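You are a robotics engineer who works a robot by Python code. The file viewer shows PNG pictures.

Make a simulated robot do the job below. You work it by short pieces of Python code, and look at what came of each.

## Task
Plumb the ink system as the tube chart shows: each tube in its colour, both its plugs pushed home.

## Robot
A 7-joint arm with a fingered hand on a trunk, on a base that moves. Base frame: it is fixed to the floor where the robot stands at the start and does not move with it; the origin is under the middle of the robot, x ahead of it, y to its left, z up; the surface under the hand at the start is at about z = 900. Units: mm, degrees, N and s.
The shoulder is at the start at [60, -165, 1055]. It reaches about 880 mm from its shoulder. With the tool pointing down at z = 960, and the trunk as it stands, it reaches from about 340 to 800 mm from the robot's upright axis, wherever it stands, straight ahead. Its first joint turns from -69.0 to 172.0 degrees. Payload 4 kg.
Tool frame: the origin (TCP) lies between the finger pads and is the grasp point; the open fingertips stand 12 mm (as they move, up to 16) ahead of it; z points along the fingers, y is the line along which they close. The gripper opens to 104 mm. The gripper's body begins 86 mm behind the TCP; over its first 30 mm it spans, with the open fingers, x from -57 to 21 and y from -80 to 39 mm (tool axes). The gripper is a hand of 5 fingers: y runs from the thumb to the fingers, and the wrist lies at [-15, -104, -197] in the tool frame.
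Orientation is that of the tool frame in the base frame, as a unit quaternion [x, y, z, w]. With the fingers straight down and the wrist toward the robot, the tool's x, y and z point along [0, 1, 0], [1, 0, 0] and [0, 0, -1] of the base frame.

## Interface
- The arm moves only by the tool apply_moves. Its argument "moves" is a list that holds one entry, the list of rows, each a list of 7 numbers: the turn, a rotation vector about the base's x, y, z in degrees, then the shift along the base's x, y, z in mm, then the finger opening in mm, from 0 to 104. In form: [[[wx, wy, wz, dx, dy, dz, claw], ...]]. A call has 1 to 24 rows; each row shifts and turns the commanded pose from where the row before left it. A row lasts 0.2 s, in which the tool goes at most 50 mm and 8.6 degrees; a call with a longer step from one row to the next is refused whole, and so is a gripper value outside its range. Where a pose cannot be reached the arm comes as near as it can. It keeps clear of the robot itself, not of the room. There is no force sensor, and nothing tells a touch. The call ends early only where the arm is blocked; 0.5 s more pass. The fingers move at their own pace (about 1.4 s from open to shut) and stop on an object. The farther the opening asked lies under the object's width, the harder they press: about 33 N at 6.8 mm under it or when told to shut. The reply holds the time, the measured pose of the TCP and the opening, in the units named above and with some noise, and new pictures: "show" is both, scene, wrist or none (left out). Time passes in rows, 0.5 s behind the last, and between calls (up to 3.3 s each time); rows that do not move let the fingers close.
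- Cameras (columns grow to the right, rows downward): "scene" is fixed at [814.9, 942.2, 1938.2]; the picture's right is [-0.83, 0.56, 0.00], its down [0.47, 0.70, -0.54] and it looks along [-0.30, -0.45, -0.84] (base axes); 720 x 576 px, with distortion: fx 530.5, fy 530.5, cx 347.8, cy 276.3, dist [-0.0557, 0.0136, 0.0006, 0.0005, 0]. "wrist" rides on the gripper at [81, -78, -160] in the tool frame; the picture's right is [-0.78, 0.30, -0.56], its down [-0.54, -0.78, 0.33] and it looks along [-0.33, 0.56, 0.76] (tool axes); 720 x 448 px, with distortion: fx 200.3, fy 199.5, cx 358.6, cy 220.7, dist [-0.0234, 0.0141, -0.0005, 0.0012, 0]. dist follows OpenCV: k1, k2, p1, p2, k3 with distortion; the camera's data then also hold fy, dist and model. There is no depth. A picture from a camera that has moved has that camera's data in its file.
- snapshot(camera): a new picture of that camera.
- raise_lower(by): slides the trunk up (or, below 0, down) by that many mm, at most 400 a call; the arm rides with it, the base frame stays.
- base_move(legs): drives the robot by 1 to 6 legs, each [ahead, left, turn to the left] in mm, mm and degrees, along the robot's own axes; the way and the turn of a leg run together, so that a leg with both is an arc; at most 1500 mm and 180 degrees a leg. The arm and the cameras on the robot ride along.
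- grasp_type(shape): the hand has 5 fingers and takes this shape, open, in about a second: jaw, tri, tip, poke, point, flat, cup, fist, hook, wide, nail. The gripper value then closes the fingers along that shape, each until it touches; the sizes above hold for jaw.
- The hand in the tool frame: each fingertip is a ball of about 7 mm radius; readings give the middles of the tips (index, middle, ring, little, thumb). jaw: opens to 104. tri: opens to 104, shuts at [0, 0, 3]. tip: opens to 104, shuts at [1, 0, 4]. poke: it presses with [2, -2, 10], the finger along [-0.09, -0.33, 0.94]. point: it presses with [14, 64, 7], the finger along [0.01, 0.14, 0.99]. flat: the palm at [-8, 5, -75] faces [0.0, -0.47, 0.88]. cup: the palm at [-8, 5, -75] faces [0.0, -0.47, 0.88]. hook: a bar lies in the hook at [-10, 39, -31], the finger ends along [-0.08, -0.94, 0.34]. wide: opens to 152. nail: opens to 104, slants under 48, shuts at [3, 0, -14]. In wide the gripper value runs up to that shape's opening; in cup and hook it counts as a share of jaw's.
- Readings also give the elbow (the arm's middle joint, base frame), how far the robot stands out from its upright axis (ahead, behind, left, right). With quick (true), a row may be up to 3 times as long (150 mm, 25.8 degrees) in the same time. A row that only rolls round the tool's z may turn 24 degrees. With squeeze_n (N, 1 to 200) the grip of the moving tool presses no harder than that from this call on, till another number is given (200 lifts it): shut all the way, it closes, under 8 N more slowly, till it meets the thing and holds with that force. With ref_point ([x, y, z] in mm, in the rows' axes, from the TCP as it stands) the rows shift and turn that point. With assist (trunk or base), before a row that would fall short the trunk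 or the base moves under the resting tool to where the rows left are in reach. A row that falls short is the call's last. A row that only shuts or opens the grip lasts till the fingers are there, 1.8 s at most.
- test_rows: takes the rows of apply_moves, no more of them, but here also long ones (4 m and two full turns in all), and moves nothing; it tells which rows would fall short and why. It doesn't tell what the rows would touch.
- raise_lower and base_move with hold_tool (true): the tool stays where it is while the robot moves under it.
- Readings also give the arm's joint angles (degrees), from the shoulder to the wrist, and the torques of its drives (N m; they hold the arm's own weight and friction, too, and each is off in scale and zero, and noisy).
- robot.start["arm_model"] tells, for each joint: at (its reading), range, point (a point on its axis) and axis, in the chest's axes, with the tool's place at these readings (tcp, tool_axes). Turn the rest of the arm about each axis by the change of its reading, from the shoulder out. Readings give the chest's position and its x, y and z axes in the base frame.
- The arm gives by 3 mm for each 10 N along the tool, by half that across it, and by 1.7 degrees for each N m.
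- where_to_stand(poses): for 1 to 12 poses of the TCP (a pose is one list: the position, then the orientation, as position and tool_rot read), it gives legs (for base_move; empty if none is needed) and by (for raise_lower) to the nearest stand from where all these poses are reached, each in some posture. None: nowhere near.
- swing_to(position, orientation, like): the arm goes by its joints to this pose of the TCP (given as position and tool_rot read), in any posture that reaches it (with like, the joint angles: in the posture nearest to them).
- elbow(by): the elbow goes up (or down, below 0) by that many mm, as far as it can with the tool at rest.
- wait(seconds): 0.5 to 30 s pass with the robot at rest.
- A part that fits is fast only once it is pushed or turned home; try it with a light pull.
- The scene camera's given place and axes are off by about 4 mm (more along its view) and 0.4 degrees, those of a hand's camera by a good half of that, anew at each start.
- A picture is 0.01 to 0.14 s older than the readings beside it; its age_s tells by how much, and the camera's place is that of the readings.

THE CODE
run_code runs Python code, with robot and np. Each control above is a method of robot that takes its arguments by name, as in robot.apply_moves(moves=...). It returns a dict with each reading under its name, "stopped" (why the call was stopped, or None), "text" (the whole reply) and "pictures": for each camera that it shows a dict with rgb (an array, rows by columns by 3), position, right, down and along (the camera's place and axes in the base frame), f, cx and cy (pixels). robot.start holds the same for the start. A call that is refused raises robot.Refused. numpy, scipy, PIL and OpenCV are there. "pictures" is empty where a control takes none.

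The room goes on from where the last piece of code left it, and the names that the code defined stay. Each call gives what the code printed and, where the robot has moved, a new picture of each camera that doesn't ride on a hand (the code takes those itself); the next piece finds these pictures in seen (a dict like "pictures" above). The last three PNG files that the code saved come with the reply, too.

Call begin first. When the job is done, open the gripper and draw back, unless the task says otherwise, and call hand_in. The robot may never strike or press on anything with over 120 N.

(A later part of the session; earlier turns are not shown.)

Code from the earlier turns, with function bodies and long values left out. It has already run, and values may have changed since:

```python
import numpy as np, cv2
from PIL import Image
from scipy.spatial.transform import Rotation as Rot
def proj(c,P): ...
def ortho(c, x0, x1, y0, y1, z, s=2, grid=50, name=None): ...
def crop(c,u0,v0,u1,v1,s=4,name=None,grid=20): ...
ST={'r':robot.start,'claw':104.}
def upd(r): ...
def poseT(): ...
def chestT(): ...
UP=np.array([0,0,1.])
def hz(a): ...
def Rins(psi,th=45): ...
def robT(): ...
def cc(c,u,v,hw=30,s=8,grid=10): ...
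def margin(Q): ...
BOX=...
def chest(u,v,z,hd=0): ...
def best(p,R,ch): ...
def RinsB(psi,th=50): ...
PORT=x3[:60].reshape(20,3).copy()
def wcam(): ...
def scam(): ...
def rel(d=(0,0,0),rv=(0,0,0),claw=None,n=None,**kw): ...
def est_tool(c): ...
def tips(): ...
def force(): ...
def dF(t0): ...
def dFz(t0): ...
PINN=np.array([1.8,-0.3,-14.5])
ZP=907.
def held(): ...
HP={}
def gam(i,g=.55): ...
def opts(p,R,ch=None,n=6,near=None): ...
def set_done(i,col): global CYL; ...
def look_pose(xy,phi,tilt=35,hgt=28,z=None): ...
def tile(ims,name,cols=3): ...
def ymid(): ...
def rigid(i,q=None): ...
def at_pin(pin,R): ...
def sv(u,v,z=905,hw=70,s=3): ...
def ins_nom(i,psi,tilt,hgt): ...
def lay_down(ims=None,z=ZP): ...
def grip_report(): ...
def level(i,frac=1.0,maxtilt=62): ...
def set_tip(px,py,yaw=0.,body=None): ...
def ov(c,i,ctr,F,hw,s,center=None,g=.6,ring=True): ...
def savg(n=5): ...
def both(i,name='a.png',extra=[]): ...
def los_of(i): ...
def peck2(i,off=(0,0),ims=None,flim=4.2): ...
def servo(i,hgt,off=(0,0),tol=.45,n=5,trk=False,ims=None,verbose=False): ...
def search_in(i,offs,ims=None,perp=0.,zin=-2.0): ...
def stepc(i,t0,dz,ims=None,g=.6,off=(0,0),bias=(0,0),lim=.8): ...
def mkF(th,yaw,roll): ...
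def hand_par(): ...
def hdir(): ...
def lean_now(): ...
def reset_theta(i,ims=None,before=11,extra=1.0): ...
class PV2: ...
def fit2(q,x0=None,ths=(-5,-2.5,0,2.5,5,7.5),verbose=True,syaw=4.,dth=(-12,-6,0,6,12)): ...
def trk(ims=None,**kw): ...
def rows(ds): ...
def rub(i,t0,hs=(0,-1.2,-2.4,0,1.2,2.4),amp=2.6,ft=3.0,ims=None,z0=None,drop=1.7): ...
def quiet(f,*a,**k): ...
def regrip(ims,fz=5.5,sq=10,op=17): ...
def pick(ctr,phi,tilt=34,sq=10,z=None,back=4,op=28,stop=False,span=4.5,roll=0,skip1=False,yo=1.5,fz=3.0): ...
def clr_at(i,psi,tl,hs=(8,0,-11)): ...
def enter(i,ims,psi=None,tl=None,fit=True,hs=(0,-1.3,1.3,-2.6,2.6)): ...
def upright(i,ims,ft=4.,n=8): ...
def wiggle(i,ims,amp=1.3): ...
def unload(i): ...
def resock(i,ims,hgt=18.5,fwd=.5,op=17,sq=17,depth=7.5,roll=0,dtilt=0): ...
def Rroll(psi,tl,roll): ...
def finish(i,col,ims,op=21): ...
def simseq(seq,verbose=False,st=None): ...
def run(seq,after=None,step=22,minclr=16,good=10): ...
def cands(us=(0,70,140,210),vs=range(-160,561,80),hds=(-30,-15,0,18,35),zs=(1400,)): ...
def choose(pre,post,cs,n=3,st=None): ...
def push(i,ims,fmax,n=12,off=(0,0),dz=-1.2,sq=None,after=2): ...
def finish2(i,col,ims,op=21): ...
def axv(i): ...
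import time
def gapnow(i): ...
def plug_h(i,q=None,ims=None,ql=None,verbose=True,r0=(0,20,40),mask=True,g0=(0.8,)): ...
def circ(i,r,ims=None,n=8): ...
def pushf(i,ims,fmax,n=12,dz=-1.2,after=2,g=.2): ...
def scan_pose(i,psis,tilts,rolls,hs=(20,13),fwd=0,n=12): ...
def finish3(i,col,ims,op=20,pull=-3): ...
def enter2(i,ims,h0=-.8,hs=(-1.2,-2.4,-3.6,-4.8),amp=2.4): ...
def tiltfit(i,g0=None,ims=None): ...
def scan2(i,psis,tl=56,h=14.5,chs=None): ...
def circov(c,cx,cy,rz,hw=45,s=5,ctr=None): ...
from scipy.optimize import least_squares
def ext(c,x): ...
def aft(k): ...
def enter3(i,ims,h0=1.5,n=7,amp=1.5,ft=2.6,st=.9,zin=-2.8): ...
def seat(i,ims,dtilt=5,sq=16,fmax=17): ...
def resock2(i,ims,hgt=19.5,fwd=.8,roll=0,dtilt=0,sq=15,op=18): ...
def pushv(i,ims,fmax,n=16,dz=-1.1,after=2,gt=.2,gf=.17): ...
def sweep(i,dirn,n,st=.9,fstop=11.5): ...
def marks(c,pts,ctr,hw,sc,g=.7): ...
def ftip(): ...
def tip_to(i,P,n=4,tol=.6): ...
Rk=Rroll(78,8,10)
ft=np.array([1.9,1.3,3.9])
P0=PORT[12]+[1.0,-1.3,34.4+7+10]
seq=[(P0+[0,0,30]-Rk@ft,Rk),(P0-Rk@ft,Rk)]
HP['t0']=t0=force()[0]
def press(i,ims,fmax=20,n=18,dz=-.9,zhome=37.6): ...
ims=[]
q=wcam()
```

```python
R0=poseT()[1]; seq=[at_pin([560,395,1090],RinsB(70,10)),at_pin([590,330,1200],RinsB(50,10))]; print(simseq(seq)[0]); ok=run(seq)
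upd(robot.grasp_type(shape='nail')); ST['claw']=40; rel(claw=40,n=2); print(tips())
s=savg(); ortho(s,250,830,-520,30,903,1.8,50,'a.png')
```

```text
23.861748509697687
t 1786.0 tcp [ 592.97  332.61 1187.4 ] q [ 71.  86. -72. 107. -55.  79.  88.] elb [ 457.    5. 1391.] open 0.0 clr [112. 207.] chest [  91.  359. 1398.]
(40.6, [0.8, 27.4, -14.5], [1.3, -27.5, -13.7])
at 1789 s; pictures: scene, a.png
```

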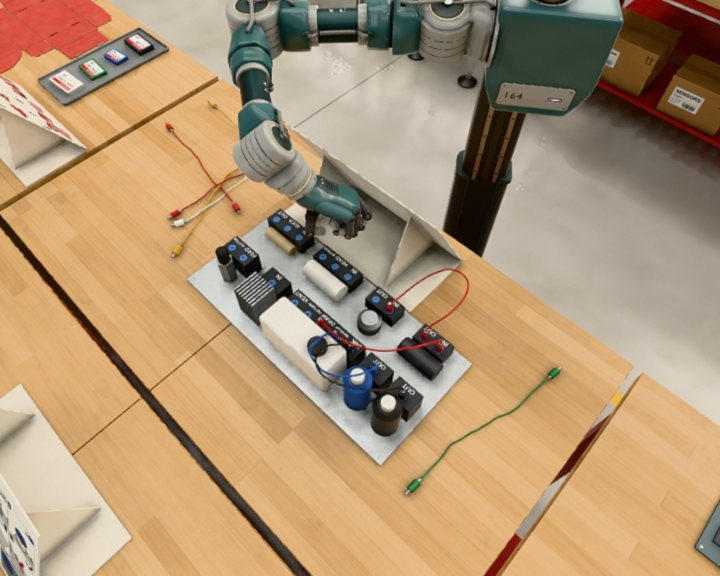

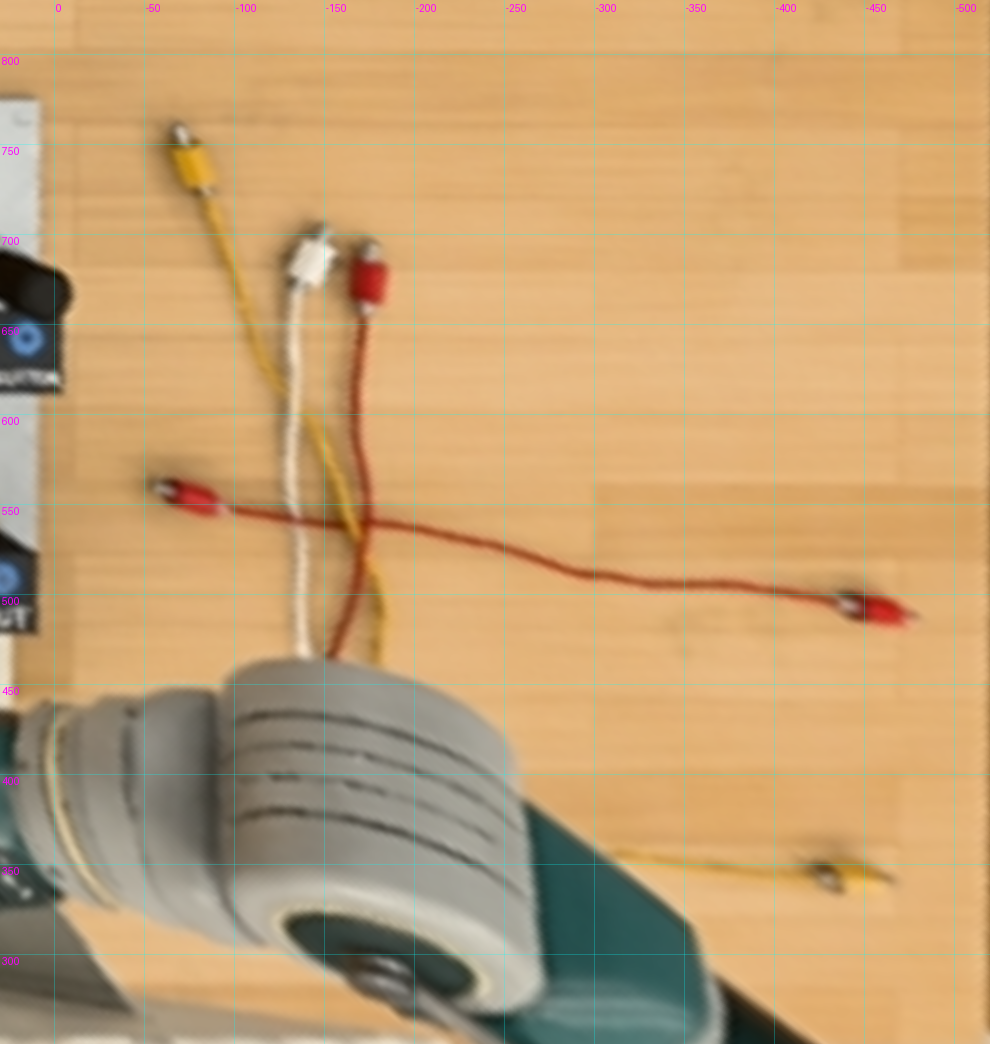

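```python
R1=RinsB(60,10)
S1=[at_pin([600,150,1230],R1)]
S2=[at_pin([600,-50,1150],R1),at_pin([560,-60,1000],R1)]; S3=[at_pin([420,-70,1000],R1)]
c0=choose([],S1,cands(us=(60,120),vs=(100,180,260),hds=(18,35)),n=2)
c1=choose([c0]+S1,S2+S3,cands(us=(0,60,120),vs=(-160,-80,0),hds=(-15,0,18,35)),n=3)
seq=[c0]+S1+[c1]+S2; print(simseq(seq+S3)[0])
ok=run(seq); qa=wcam()
if ok: ok=run(S3); qb=wcam()
s=savg()
tile([ortho(qa,440,780,-260,-20,903,2.6,50),ortho(qb,260,600,-260,-20,903,2.6,50)],'a.png',2)
```

```text
pre 99 [(23.8, (120, 100, 35, 1400)), (23.8, (120, 180, 35, 1400))]
pre 23.8 [(23.1, (0, -160, 35, 1400)), (23.1, (60, -160, 18, 1400)), (23.1, (0, -80, 35, 1400))]
23.14771243833415
t 1810.2 tcp [561.21 -56.66 984.5 ] q [ 57.  54. -77.  74. -65.  70.  69.] elb [ 452. -364. 1290.] open 40.8 clr [136.  88.] chest [  11. -158. 1404.]
t 1812.7 tcp [424.32 -64.88 988.1 ] q [ 53.  64. -83. 106. -73.  54.  87.] elb [ 432. -421. 1305.] open 40.8 clr [48. 94.] chest [  10. -159. 1402.]
at 1813 s; pictures: scene, a.png
```

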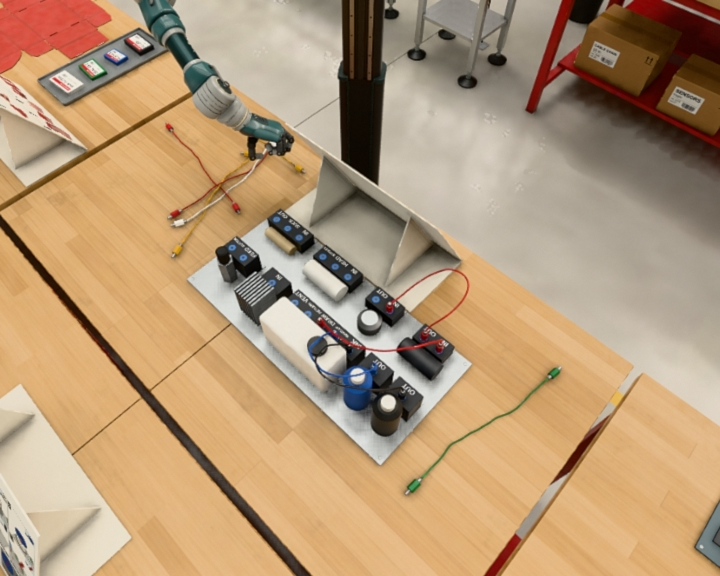

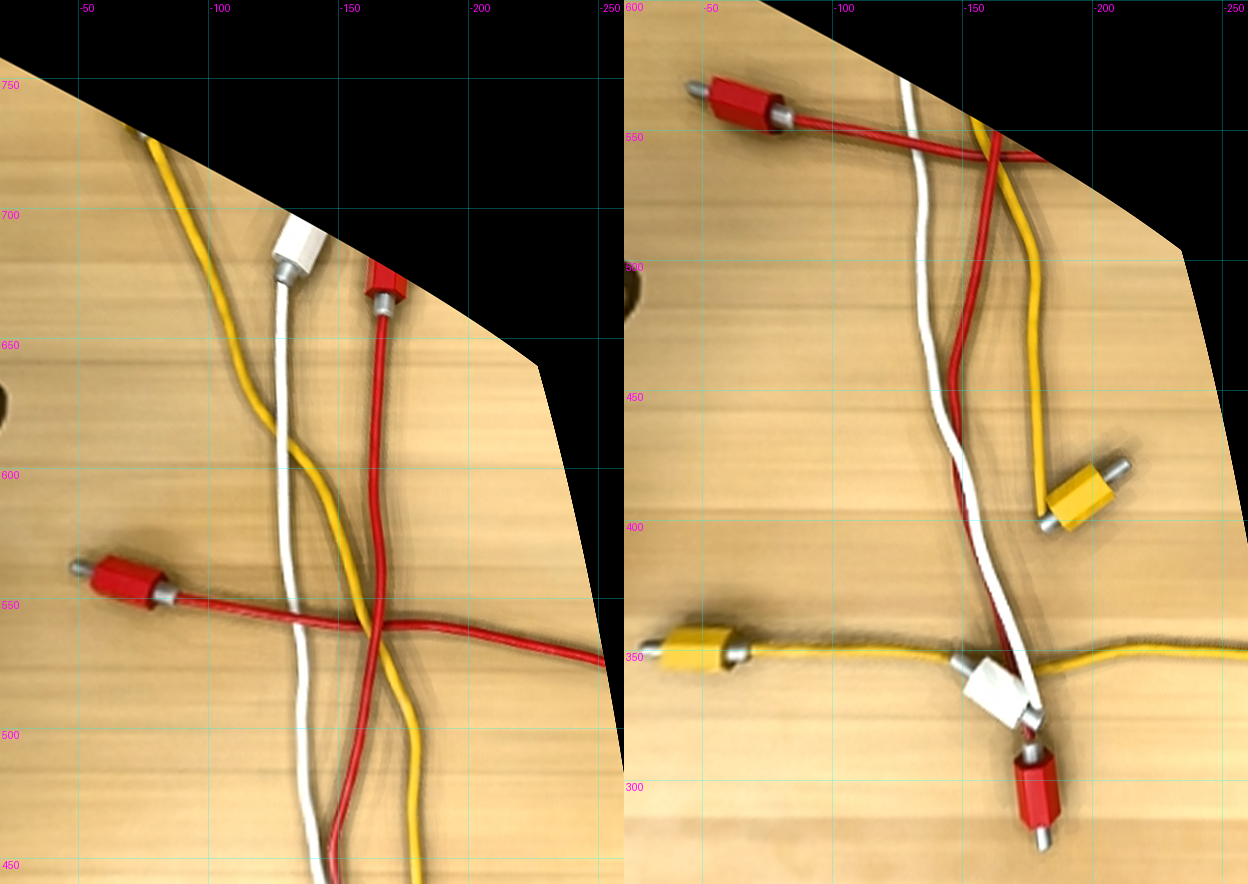

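```python
lp=look_pose([675,-205],-5,33)
for ch in [(10,-160,1400,35),(10,-160,1400,0),(100,-160,1400,0),(100,-160,1400,-20),(100,-100,1400,-20),(100,-160,1400,20)]:
    print(ch); opts(*lp,ch=chest(*ch),n=3)
Rh=Rins(0,85)
for ch in [(100,-160,1400,10),(100,0,1400,20),(150,200,1400,10)]:
    print('high',ch); opts(*at_pin([680,-100 if ch[1]<0 else 250,1430],Rh),ch=chest(*ch),n=3)
```

```text
(10, -160, 1400, 35)
   [  67.   42. -113.   72. -132.   86.   12.] [ 472. -299. 1291.] marg 29.0 clr 125.0
   [  63.   43. -105.   72. -136.   88.    9.] [ 466. -309. 1277.] marg 27.0 clr 125.0
   [  71.   41. -120.   72. -127.   83.   14.] [ 478. -287. 1304.] marg 27.0 clr 125.0
(10, -160, 1400, 0)
   [  62.   -7. -104.   34. -145.   81.  -11.] [ 361. -266. 1236.] marg 16.0 clr 125.0
   [  63.   -7. -110.   34. -139.   80.  -10.] [ 364. -264. 1243.] marg 16.0 clr 125.0
   [ 50.  -8. -65.  34.  -4. -85. 157.] [ 329. -261. 1191.] marg 15.0 clr 125.0
(100, -160, 1400, 0)
   [  69.    2. -120.   66. -133.   91.   10.] [ 472. -319. 1268.] marg 24.0 clr 125.0
   [  66.    3. -115.   66. -138.   93.    7.] [ 466. -326. 1254.] marg 22.0 clr 125.0
   [  71.    0. -125.   66. -128.   88.   12.] [ 477. -309. 1282.] marg 22.0 clr 125.0
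(100, -160, 1400, -20)
   [ 47. -18. -89.  46.   5. -92. 162.] [ 360. -298. 1184.] marg 5.0 clr 125.0
   [ 49. -18. -94.  46.  10. -92. 164.] [ 367. -300. 1193.] marg 5.0 clr 125.0
   [ 45. -18. -84.  46.  -1. -92. 160.] [ 352. -294. 1176.] marg 5.0 clr 125.0
(100, -100, 1400, -20)
   [ 42.  -9. -78.  56.  -6. -92. 155.] [ 337. -286. 1158.] marg 14.0 clr 125.0
   [ 45.  -8. -83.  56.  -0. -92. 158.] [ 346. -292. 1167.] marg 14.0 clr 125.0
   [ 40.  -9. -73.  56. -11. -92. 152.] [ 328. -279. 1149.] marg 14.0 clr 125.0
(100, -160, 1400, 20)
   [  70.   26. -120.   81. -131.   93.   21.] [ 531. -320. 1286.] marg 22.0 clr 125.0
   [  74.   24. -126.   81. -126.   90.   23.] [ 536. -307. 1301.] marg 21.0 clr 125.0
   [ 13.  -1. -12.  81. 133.  94. -45.] [ 297. -250. 1074.] marg 21.0 clr 112.0
high (100, -160, 1400, 10)
   [ 136.   -5. -136.  103.   71. -103. -137.] [ 418. -229. 1635.] marg 11.0 clr 220.0
   [ 136.   -5. -136.  103. -109.  103.   43.] [ 418. -229. 1635.] marg 11.0 clr 220.0
   [ 45. -14. -35. 103. 108. 102. -57.] [ 410. -179. 1181.] marg 9.0 clr 123.0
high (100, 0, 1400, 20)
   [ 123.  -18. -133.   69. -108.  111.   28.] [ 430.   70. 1562.] marg 4.0 clr 219.0
   [ 123.  -18. -133.   69.   72. -111. -152.] [ 430.   70. 1562.] marg 4.0 clr 219.0
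   [ 125.  -20. -137.   69. -103.  108.   29.] [ 417.   77. 1570.] marg 3.0 clr 219.0
high (150, 200, 1400, 10)
   [ 142.   -6. -134.  112. -103.  104.   49.] [ 442.  135. 1657.] marg 11.0 clr 219.0
   [ 142.   -6. -134.  112.   77. -104. -131.] [ 442.  135. 1657.] marg 11.0 clr 219.0
   [ 145.   -9. -137.  112.  -99.   99.   50.] [ 422.  151. 1666.] marg 10.0 clr 219.0
at 1813 s; pictures: none, as the robot has not moved
```

```python
Rn=Rins(0,8); TH=np.array([0,-60,2.])
seq=[at_pin([520,-110,1060],RinsB(110,0)),at_pin([640,-190,1020],Rins(-15,10))]; print(simseq(seq+[(np.array([670,-150,935])-Rn@TH,Rn)],verbose=True)[0]); ok=run(seq)
rel(claw=104,n=3); print(np.array(ST['r']['fingertips'])); TH=np.array(ST['r']['fingertips'][4])
ok=run([(np.array([670,-150,938])-Rn@TH,Rn)]); q=wcam(); p,R=est_tool(q); print(p+R@TH)
tile([ortho(q,620,740,-230,-90,907,5,20),cc(q,350,280,90,3)],'a.png',2)
```

```text
[ 520. -110. 1060.] q[ 69.  51. -85.  81. -75. 102.  47.] clr 53 fing 101 marg 13 j6 61 err 0.0 score 16.0
   [ 640. -190. 1020.] q[  73.   50. -100.   77. -110.  101.   -6.] clr 118 fing 112 marg 8 j6 101 err 0.0 score 10.3
   [ 669. -210.  952.] q[  68.   48. -104.   68. -117.   87.  -21.] clr 118 fing 44 marg 19 j6 87 err 0.0 score 23.3
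10.641606678897807
elbow 59 [  86.   49. -112.   82.  -62.   92.   43.]
t 1820.2 tcp [ 641.08 -189.83 1006.4 ] q [  88.   47. -123.   79.  -98.   91.   -2.] elb [ 485. -311. 1379.] open 40.8 clr [156. 115.] chest [  11. -157. 1400.]

t 1820.2 tcp [ 641.08 -189.83 1006.4 ] q [  88.   47. -123.   79.  -98.   91.   -2.] elb [ 485. -311. 1379.] open 40.8 clr [156. 115.] chest [  11. -157. 1400.]
[[  1.   57.2   2.5]
 [ -9.2  -4.  -47.2]
 [-25.8  -7.3 -55.1]
 [-35.6  -7.3 -62.2]
 [  0.  -58.9   1.1]]
t 1823.0 tcp [ 668.95 -211.26  939.4 ] q [  79.   45. -123.   69. -107.   80.  -17.] elb [ 482. -304. 1345.] open 100.0 clr [120.  46.] chest [  13. -157. 1403.]
[ 668.69 -150.95  938.08]
at 1823 s; pictures: scene, a.png
```

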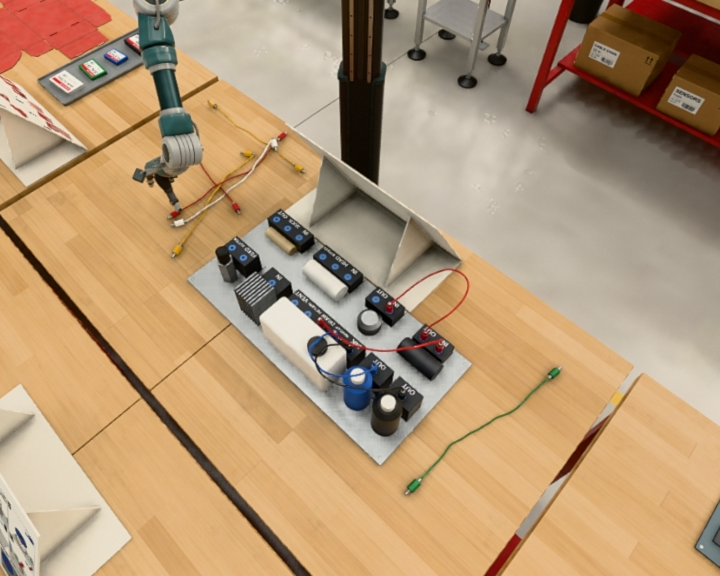

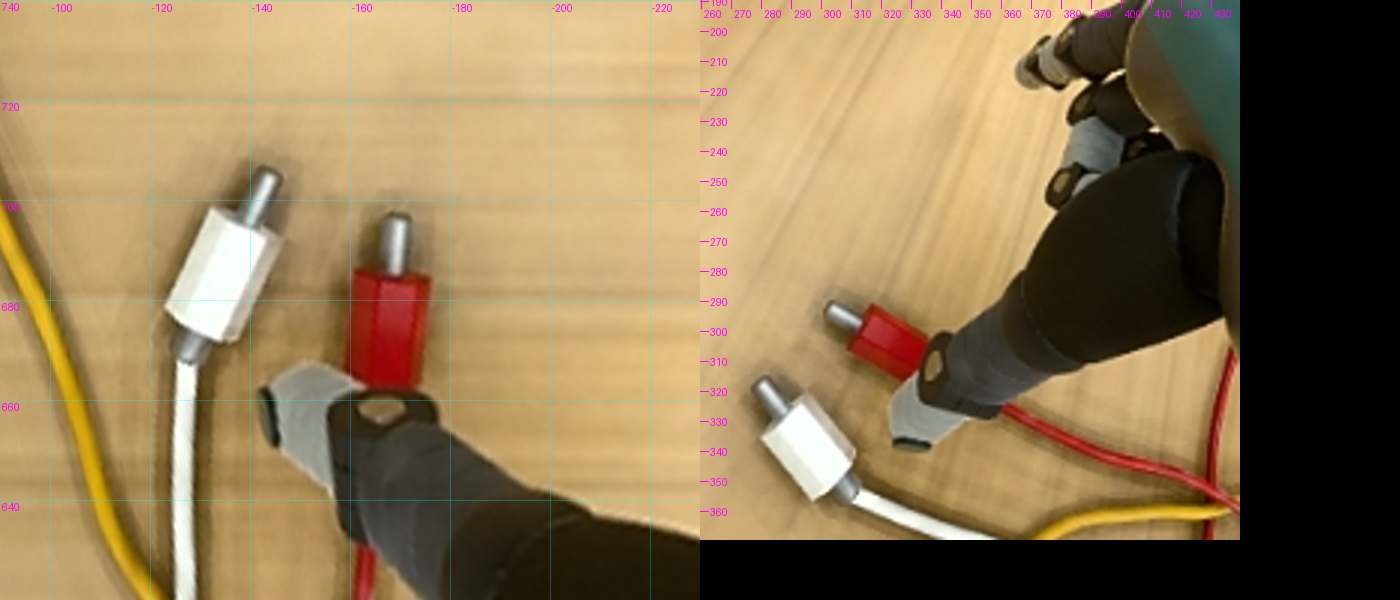

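```python
t0=force()[0]; rel([4,1.5,-18],n=3); rel([0,0,-7],n=3); print(dFz(t0)); rel([0,-42,0],n=8); rel([0,5,0]); rel([0,0,30]); rel(claw=40,n=3)
lp=look_pose([672,-204],-10,33); ok=run([lp]); q=wcam(); tile([ortho(q,620,740,-250,-110,907,4,20),cc(q,360,255,60,4)],'a.png',2)
```

```text
-0.8095326329706264
t 1832.2 tcp [ 675.32 -190.03  921.4 ] q [  73.   38. -124.   70. -121.   83.   18.] elb [ 479. -270. 1313.] open 40.2 clr [80. 27.] chest [  10. -156. 1403.]
at 1832 s; pictures: scene, a.png
```

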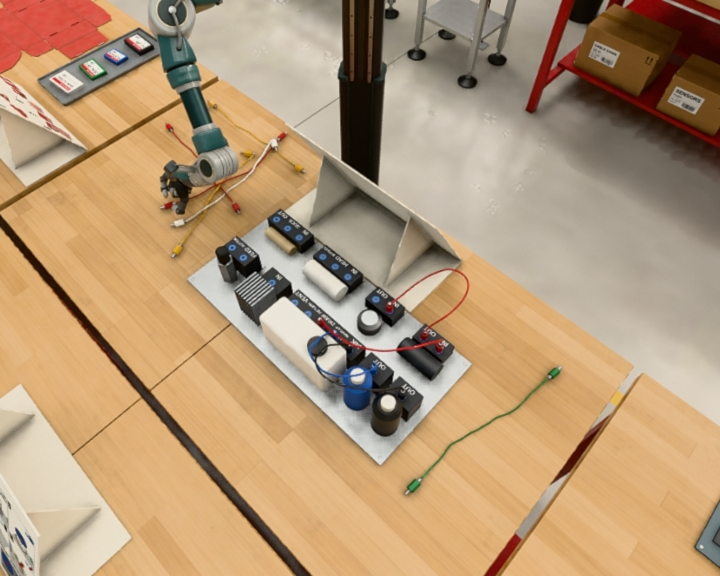

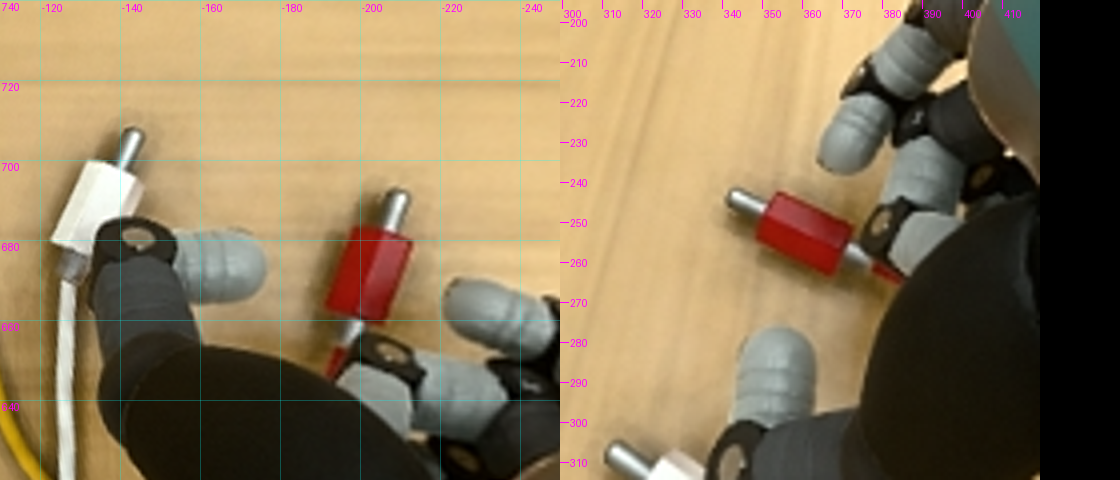

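```python
ok=pick(np.array([671.5,-202,ZP]),-18,tilt=33,roll=0,yo=0,fz=4.5,back=3.5); print(ok)
for ph,tl in [(40,80),(60,80),(80,80),(40,60),(60,60),(80,60),(100,70)]:
    o=[]
    for ch in [(10,-160,35),(100,-160,20),(100,0,20),(100,150,20),(100,250,35),(200,150,20)]:
        pin=[560,-220,1400] if ch[1]<-50 else [712,260,1410]
        s,Q,E,cl=best(*at_pin(pin,Rins(ph,tl)),chest(ch[0],ch[1],1400,ch[2])); o.append((int(s),None if Q is None else int(Q[5])))
    print(ph,tl,o)
```

```text
fit1 [ 670.81 -201.69  -21.77    4.07] 9.8
fit2 [ 670.15 -202.81  -20.34    3.28] 9.3
touch [-0.1 -0.4 -0.2  0.5  2.4  3.5  8.7] pin [ 667.45 -201.74  907.65]
fit3 [ 670.04 -203.03  -26.85    2.1 ] 9.6 in tool [  4.09   0.23 -12.29]
(9.7, [4.1, 10.8, -14.3], [3.5, -13.8, -14.6])
(8.7, [3.6, 11.3, -13.5], [1.0, -14.9, -14.8])
  fit2 [(63, -5.0, 71), (58, -2.5, 67), (54, 0.0, 68), (50, 2.5, 73), (46, 5.0, 83), (42, 7.5, 98)]
  grip: along 3.7 shallow 1.4 theta 57.1 yaw -1.5 off flats 17
     tip [23.96 -2.36  0.95]
True
40 80 [(-99, None), (-99, None), (24, 84), (19, -96), (8, -71), (10, -90)]
60 80 [(-99, None), (-99, None), (39, -76), (22, -69), (11, -74), (5, -73)]
80 80 [(15, -95), (-99, None), (41, -52), (28, -38), (21, -91), (9, -45)]
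40 60 [(-99, None), (-99, None), (33, 84), (31, 85), (13, 62), (15, 81)]
60 60 [(5, -64), (-99, None), (33, 63), (28, 62), (15, -47), (10, 61)]
80 60 [(16, -80), (-99, None), (46, -60), (32, -38), (23, -11), (13, -44)]
100 70 [(29, -35), (16, -98), (52, -20), (42, -19), (36, -29), (20, -15)]
at 1842 s; pictures: scene, pk.png
```

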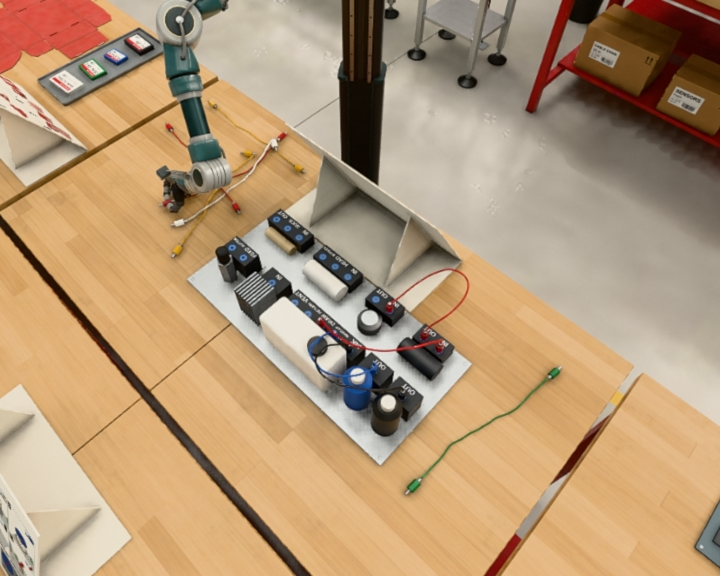

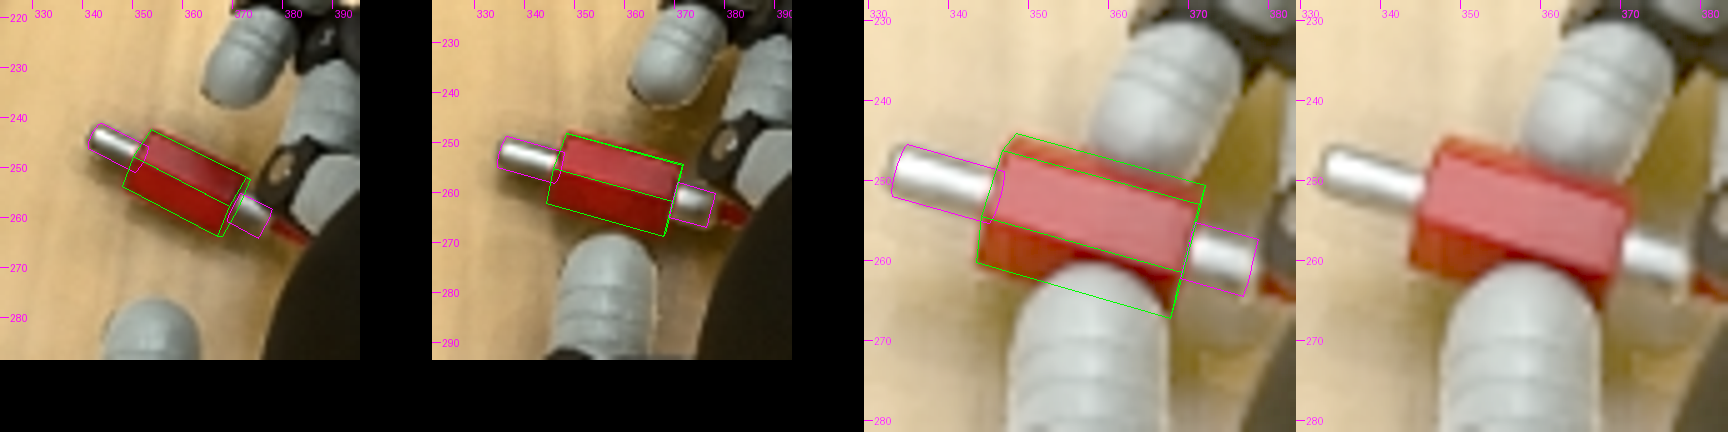

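```python
rel(claw=0,squeeze_n=14,n=1); Ra=poseT()[1]
L1=[at_pin([650,-280,960],Rins(-15,36)),at_pin([600,-300,1060],Rins(0,45))]
L2=[at_pin([540,-280,1170],Rins(20,55)),at_pin([520,-270,1260],Rins(35,60)),at_pin([540,-260,1350],Rins(45,65))]
c1=choose(L1,L2,cands(us=(-220,-160,-100,-40),vs=(-165,-100),hds=(0,18,35)),n=3)
print(simseq(L1+[c1]+L2,verbose=True)[0])
ims=[]
def aft(k):
    ims.append(crop(scam(),130,70,330,270,3)); print(k,ST['r']['opening'],end='; '); return held()
ok=run(L1+[c1]+L2[:1],after=aft); tile(ims[:2]+ims[-1:],'a.png',3)
```

```text
pre 15.9 [(9.5, (-220, -100, 0, 1400)), (8.4, (-160, -165, 0, 1400)), (7.2, (-220, -165, 18, 1400))]
   [ 650. -280.  960.] q[  76.   52. -127.   83. -125.   84.   24.] clr 76 fing 25 marg 20 j6 84 err 0.0 score 23.2
   [ 600. -300. 1060.] q[  90.   70. -135.  115. -148.   96.   27.] clr 124 fing 77 marg 12 j6 87 err 0.0 score 15.5
   ('b', -220, -100, 0, 1400) q[  72.   -1. -117.   11. -130.   52.  -29.] clr 169 fing 0 marg 9 j6 52 err 2.2 score 9.3
   [ 540. -280. 1170.] q[  98.   28. -130.   79. -151.   56.    1.] clr 176 fing 165 marg 13 j6 56 err 0.3 score 17.1
   [ 520. -270. 1260.] q[ 109.   39. -130.   91. -157.   45.   -4.] clr 263 fing 274 marg 7 j6 45 err 0.0 score 9.3
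   [ 540. -260. 1350.] q[ 117.   40. -130.   87. -151.   28.  -11.] clr 290 fing 359 marg 8 j6 28 err 0.0 score 10.9
9.588621533902932
0 8.7; 1 8.8; 2 8.3; 3 8.2; t 1859.1 tcp [ 548.29 -277.88 1161.2 ] q [  93.   32. -120.   81. -155.   60.   -5.] elb [ 136. -428. 1405.] open 8.2 clr [240. 247.] chest [-217. -103. 1400.]
at 1859 s; pictures: scene, a.png
```

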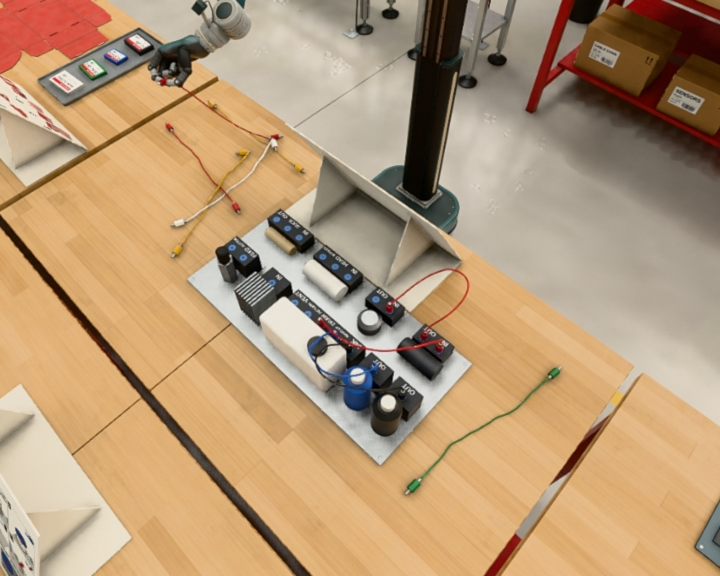

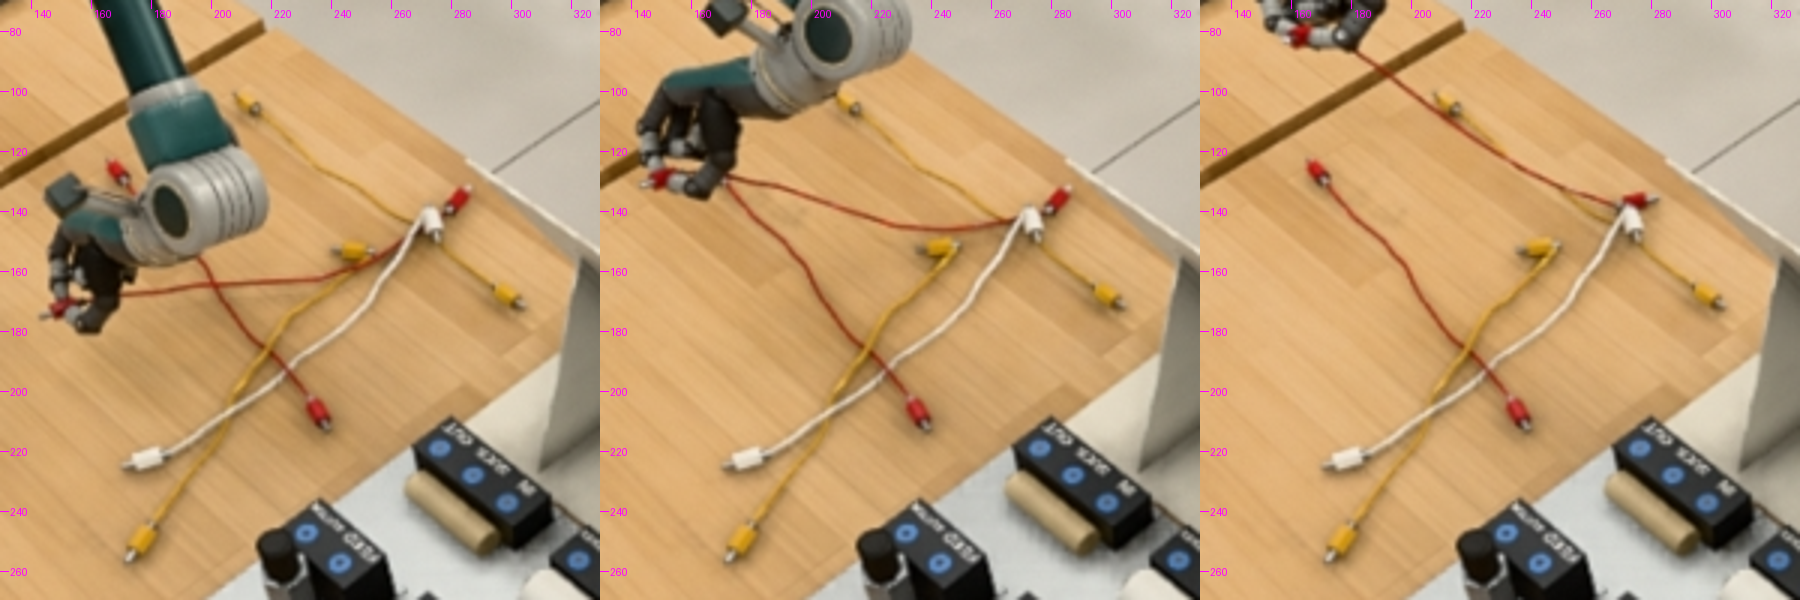

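```python
def greedy(items,opts_,beam=4,st=None):
    # items: pins (list) or base tuples/lists of base tuples ; opts_: dict k-> list of R
    if st is None: u,v,hd=robT(); st=(np.array(ST['r']['joint angles']),poseT(),(u,v,chestT()[0][2],hd))
    Bm=[(99,0,[],st)]
    for k,it in enumerate(items):
        N=[]
        for sc,tot,seq,s in Bm:
            C=it if isinstance(it,list) and isinstance(it[0],tuple) else [at_pin(it,R) for R in opts_[k]]
            for c in C:
                if not isinstance(c[0],str) and Rot.from_matrix(s[1][1].T@c[1]).magnitude()>1.05: continue
                a,s2=simseq([c],st=s); 
                if not isinstance(c[0],str): a2=a
                N.append((min(sc,a),tot+a+.08*min(margin(s2[0][None])[0],45),seq+[c],s2))
        N.sort(key=lambda t:-(t[0]*2+t[1]/(k+1))); Bm=N[:beam]
    return Bm[0][2],Bm[0][0],Bm[0][3]
G=[Rins(p,t) for p in (20,40,60) for t in (40,55,70)]
t=time.time()
items=[[530,-270,1260],[560,-230,1340],[('b',u,v,h,1400) for u in (-160,-80,0) for v in (-165,-80) for h in (0,15,30)],[640,-80,1430],[('b',u,v,h,1400) for u in (0,80) for v in (-80,0,80) for h in (10,25,35)],[712,200,1440]]
seq,sc,stH=greedy(items,{0:G,1:G,3:G,5:G},beam=3); print(sc,time.time()-t); simseq(seq,verbose=True)
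print([ (np.degrees(np.arctan2(s[1][1,2],s[1][0,2])).round(),np.degrees(np.arccos(-s[1][2,2])).round()) for s in seq if not isinstance(s[0],str)])
```

```text
23.72360983341172 5.7353363037109375
   [ 530. -270. 1260.] q[ 106.   29. -119.   77. -127.   66.  -33.] clr 250 fing 281 marg 19 j6 60 err 0.0 score 23.3
   [ 560. -230. 1340.] q[ 108.   33. -111.   66.  -97.   38.  -94.] clr 280 fing 364 marg 29 j6 38 err 0.1 score 23.3
   ('b', -160, -80, 0, 1400) q[ 113.   44. -114.   85. -106.   40.  -82.] clr 301 fing 0 marg 33 j6 38 err 0.1 score 23.3
   [ 640.  -80. 1430.] q[ 110.   21. -106.   61. -102.   35.  -76.] clr 295 fing 435 marg 34 j6 35 err 0.0 score 23.4
   ('b', 0, 80, 10, 1400) q[ 127.   74. -112.  110. -111.   46.  -74.] clr 319 fing 0 marg 34 j6 35 err 0.0 score 23.4
   [ 712.  200. 1440.] q[ 117.   28. -108.   86. -122.   51.  -44.] clr 314 fing 400 marg 35 j6 46 err 0.0 score 23.4
[(np.float64(20.0), np.float64(40.0)), (np.float64(60.0), np.float64(40.0)), (np.float64(60.0), np.float64(55.0)), (np.float64(60.0), np.float64(55.0))]
at 1859 s; pictures: none, as the robot has not moved
```

```python
ims=[]
def aft(k):
    ims.append(crop(scam(),90,0,330,260,2)); print(k,ST['r']['opening'],end='; '); return held()
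ok=run(seq[:4],after=aft,step=14); upd(robot.wait(seconds=2)); ims.append(crop(scam(),90,0,330,260,2)); q=trk(ims); tile(ims,'a.png',4); Image.fromarray(q['rgb']).resize((1440,896)).save('w.png')
```

```text
0 8.2; 1 8.3; 2 8.3; 3 8.3; t 1870.2 tcp [ 645.63  -68.51 1421.4 ] q [ 110.   22. -105.   64. -105.   36.  -73.] elb [ 208. -349. 1506.] open 8.3 clr [319. 440.] chest [-154.  -82. 1401.]
  fit2 [(72, -5.0, 81), (68, -2.5, 81), (63, 0.0, 88), (57, 2.5, 96), (52, 5.0, 105), (46, 7.5, 118)]
  grip: along 3.5 shallow 1.3 theta 68.8 yaw -2.9 off flats 10
     tip [26.43 -3.01 -3.73]
at 1873 s; pictures: scene, a.png, w.png
```

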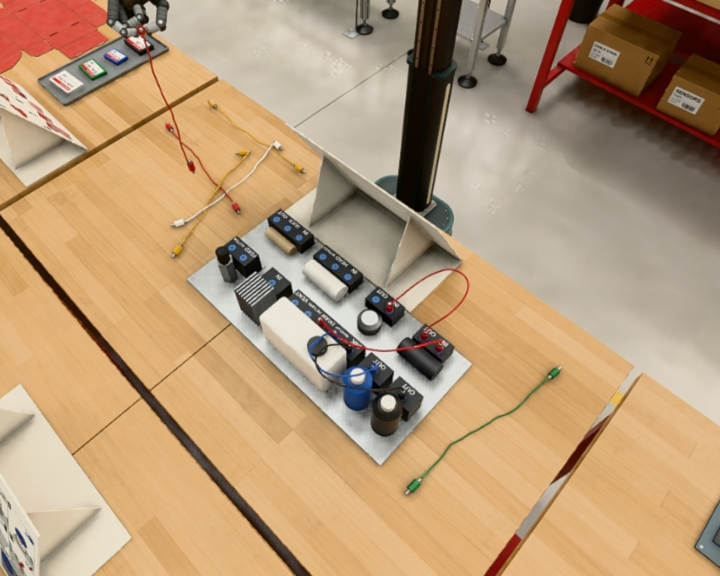

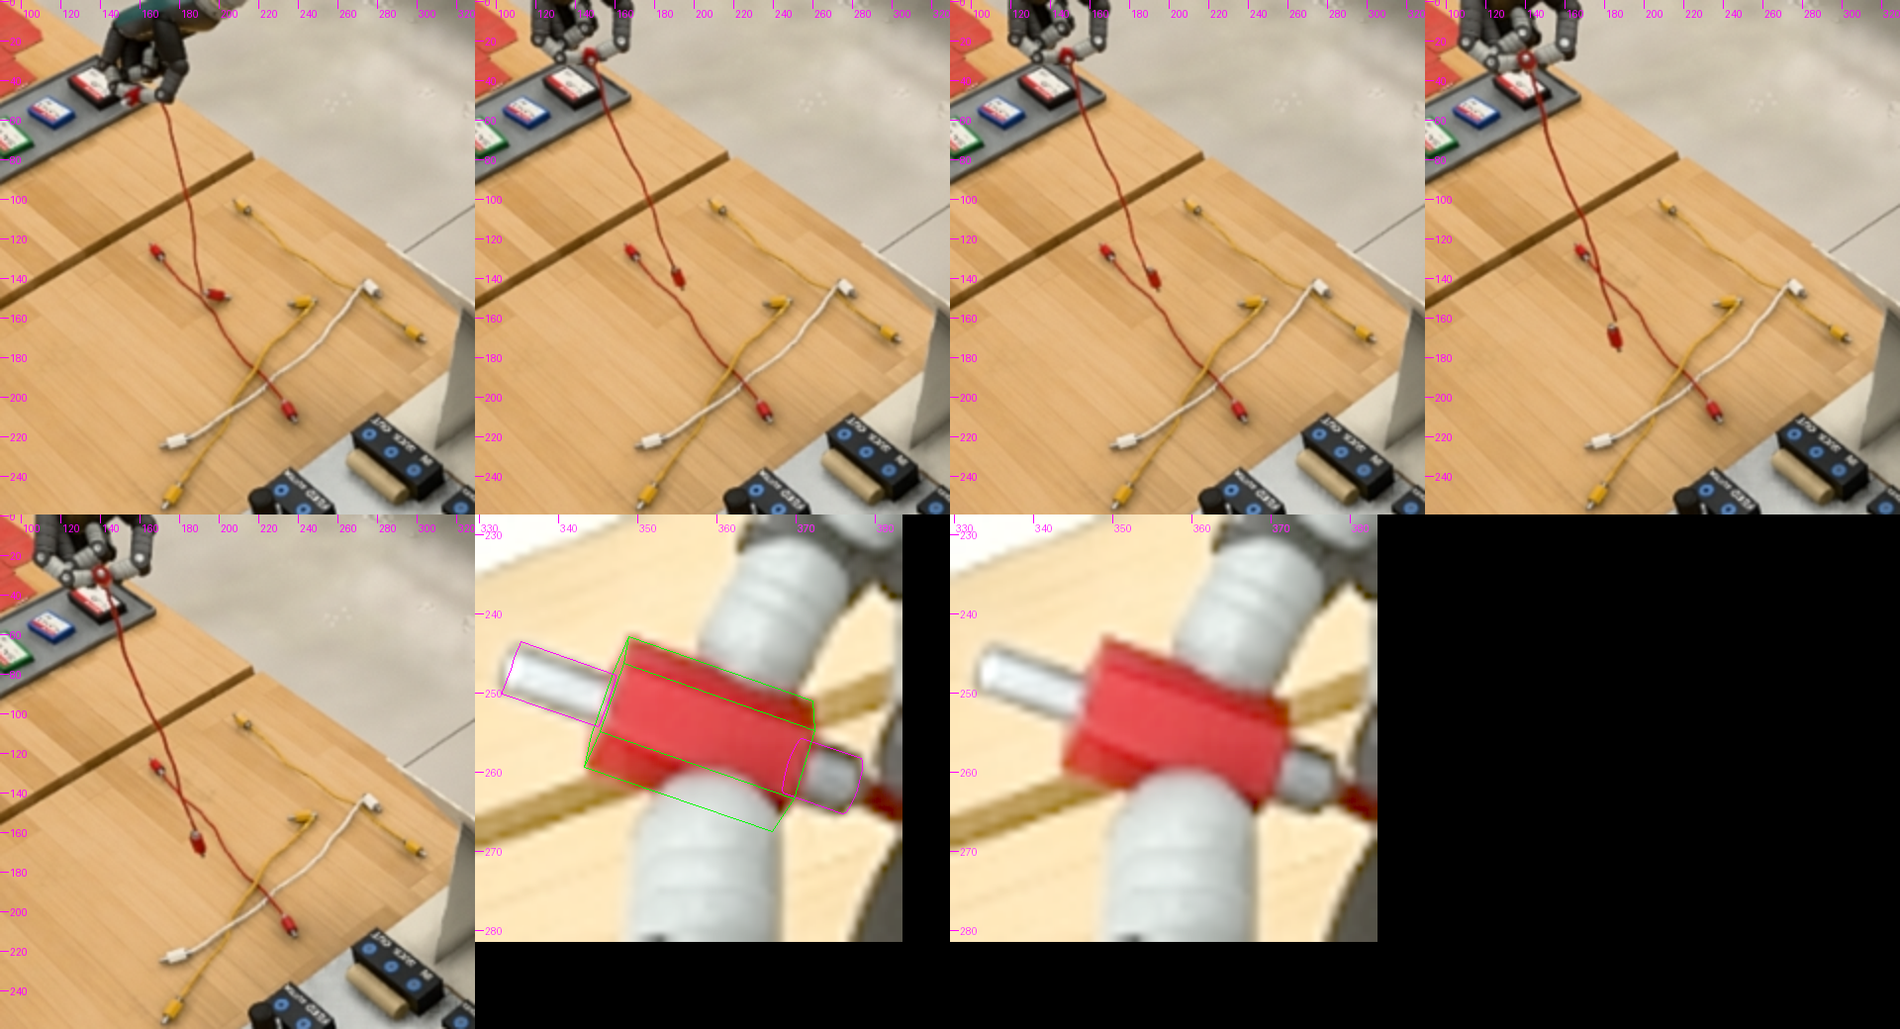

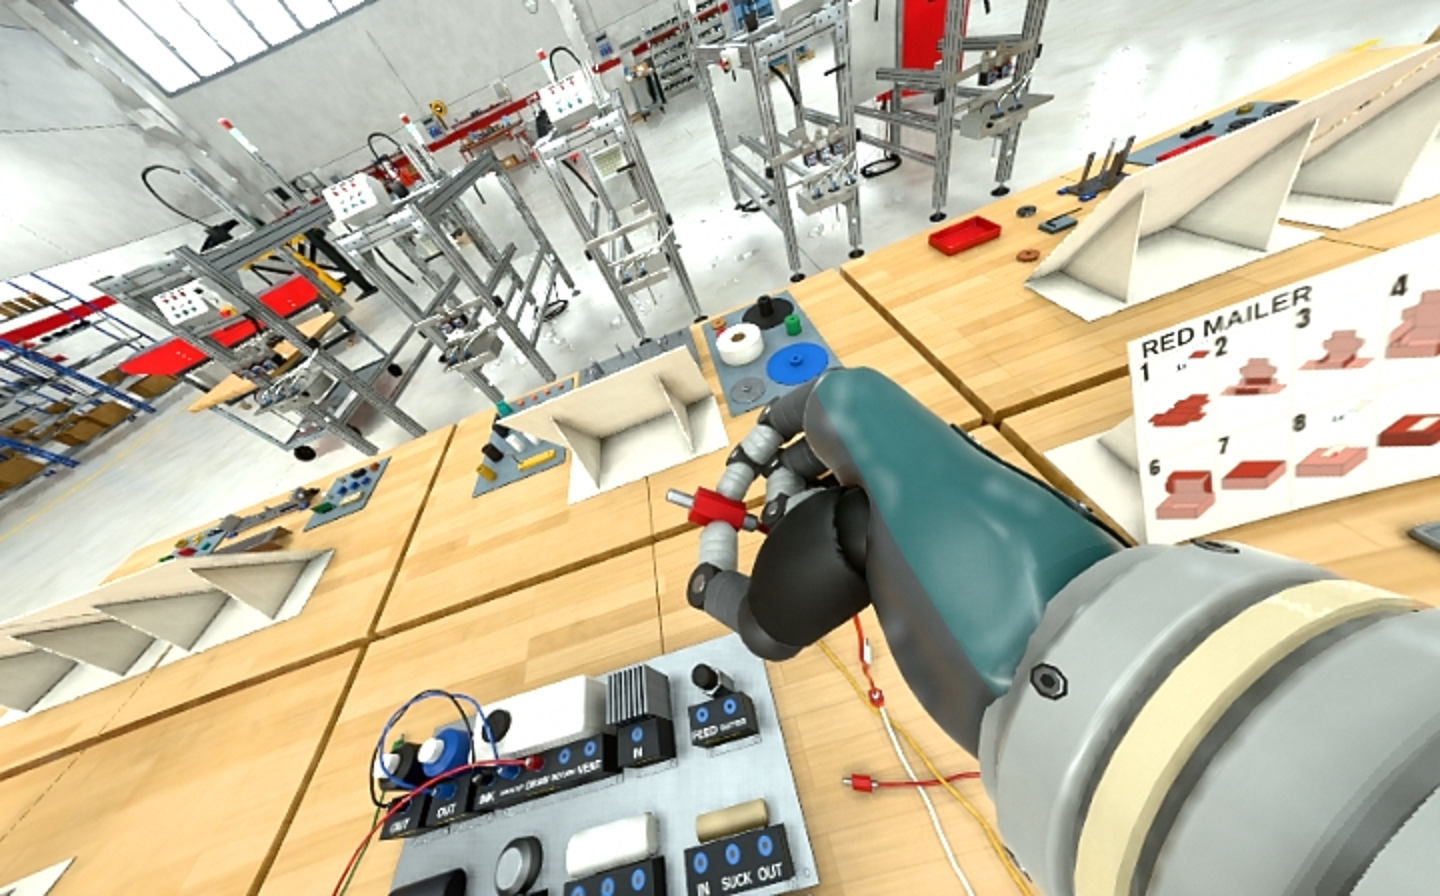

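```python
def tri(cs,uvs,x0):
    r=least_squares(lambda x:np.concatenate([proj(c,x)-u for c,u in zip(cs,uvs)]),x0); return r.x,r.fun
def redblob(c,uv,hw=12):
    u0,v0=int(uv[0]-hw),int(uv[1]-hw); im=c['rgb'][v0:v0+2*hw,u0:u0+2*hw].astype(float); m=((im[...,0]>1.9*im[...,1])&(im[...,0]>70)).astype(np.uint8)
    d=cv2.GaussianBlur(m.astype(np.float32),(0,0),2.0); k=np.unravel_index(np.argmax(d),d.shape); w=np.maximum(d-.75*d.max(),0); yy,xx=np.mgrid[:2*hw,:2*hw]
    return np.array([u0+(w*xx).sum()/w.sum(),v0+(w*yy).sum()/w.sum()])
q=wcam(); s=scam(); u1=redblob(q,[438,349]); u2=redblob(s,[190,166]); X,r=tri([q,s],[u1,u2],[610,-120,1040]); p,R=est_tool(q); OFF=X-(p+R@PINN); print(u1,u2,X.round(1),r.round(1),OFF.round(1))
```

```text
[432.36 341.52] [187.89 170.  ] [ 625.  -116.3 1062.9] [ 0.1 -0.2  0.2 -0. ] [ -13.4  -37.8 -367.6]
at 1874 s; pictures: none, as the robot has not moved
```

```python
print(BOX)
Rh=poseT()[1]; seq2=[seq[4],at_pin([700,120,1445],Rins(60,55)),at_pin([729,310,1435],Rins(60,55)),at_pin([729,310,1412],Rins(60,55))]
print(simseq(seq2,verbose=True)[0]); ok=run(seq2,step=10,after=lambda k:held()); upd(robot.wait(seconds=2))
q=wcam(); s=scam(); p,R=est_tool(q); X0=p+R@PINN+OFF; u1=proj(q,X0); u2=proj(s,X0); print(X0,u1,u2)
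tile([cc(q,u1[0],u1[1],40,6),cc(s,u2[0],u2[1],40,6)],'a.png',2)
```

```text
[[ 255.  1000.  -503.   880.   900. ]
 [ 487.   775.    13.   612.   906. ]
 [ 637.   679.   545.   596.   967. ]
 [ 637.   679.   469.   521.   967. ]
 [ 637.   679.   244.   456.   967. ]
 [ 637.   679.   171.   223.   967. ]
 [ 637.   679.    34.   126.   967. ]
 [ 680.   752.   255.   447.  1003. ]
 [ 680.   740.   168.   228.   992. ]
 [ 501.   543.   490.   582.   943.5]
 [ 501.   543.   355.   447.   943.5]
 [ 501.   543.   190.   322.   943.5]
 [ 501.   543.    30.   162.   943.5]
 [ 545.   590.   485.   590.   948. ]
 [ 545.   585.   200.   310.   944. ]
 [ 545.   570.    55.   140.   932. ]
 [ 290.   480.    24.   446.   905. ]]
   ('b', 0, 80, 10, 1400) q[ 125.   74. -110.  110. -111.   46.  -74.] clr 318 fing 0 marg 34 j6 36 err 0.3 score 23.2
   [ 700.  120. 1445.] q[ 119.   41. -107.   95. -121.   50.  -50.] clr 318 fing 407 marg 35 j6 47 err 0.0 score 23.4
   [ 729.  310. 1435.] q[ 112.   10. -105.   67. -121.   52.  -45.] clr 299 fing 405 marg 33 j6 51 err 0.0 score 23.4
   [ 729.  310. 1412.] q[ 111.   10. -106.   69. -124.   51.  -42.] clr 291 fing 385 marg 33 j6 51 err 0.0 score 23.4
23.650002692843557
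t 1893.5 tcp [ 734.39  320.3  1401.1 ] q [ 110.   11. -104.   71. -126.   54.  -41.] elb [ 416.  -65. 1512.] open 8.2 clr [289. 386.] chest [   7.   79. 1404.]
[ 714.32  273.05 1043.77] [431.43 341.43] [273.65 299.17]
at 1896 s; pictures: scene, a.png
```

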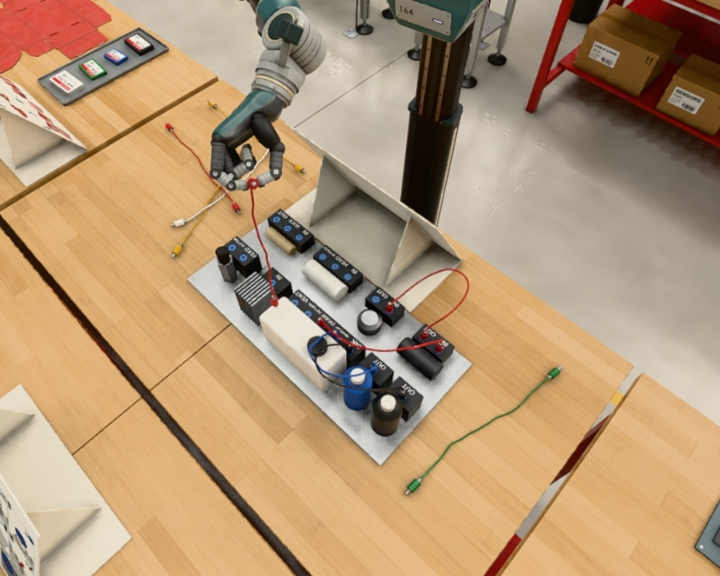

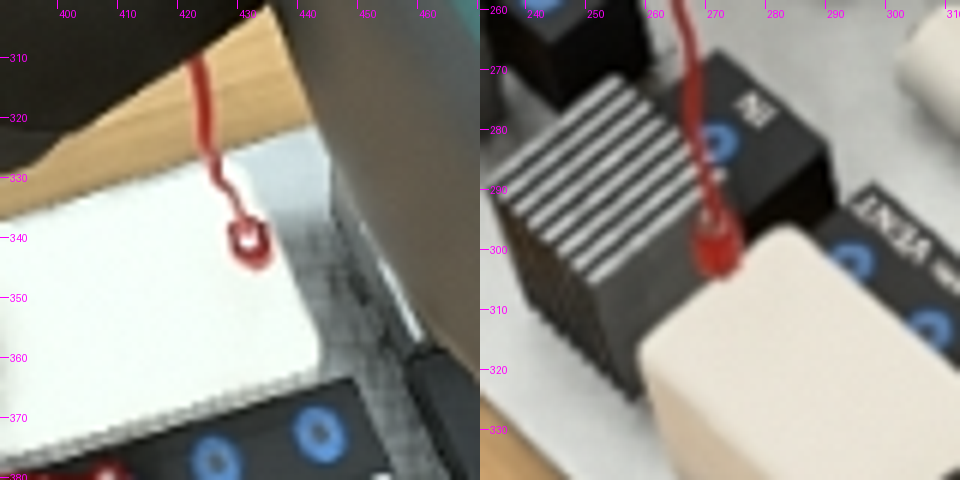

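```python
ims=[]; d=hz(62)
def look(): ims.append(sv(712,295,1015,30,7))
rel([-7,10,0],n=4); upd(robot.wait(seconds=1.5)); rel([0,0,-19],n=5); look()
rel(d*18+[0,0,-4],n=4); look(); rel(d*22+[0,0,-14],n=5); look(); rel(d*15+[0,0,-24],n=5); look(); rel([0,0,-20],n=3); look()
q=wcam(); ims.append(ortho(q,660,770,240,370,1011,3.3,20)); tile(ims,'a.png',3)
```

```text
at 1909 s; pictures: scene, a.png
```

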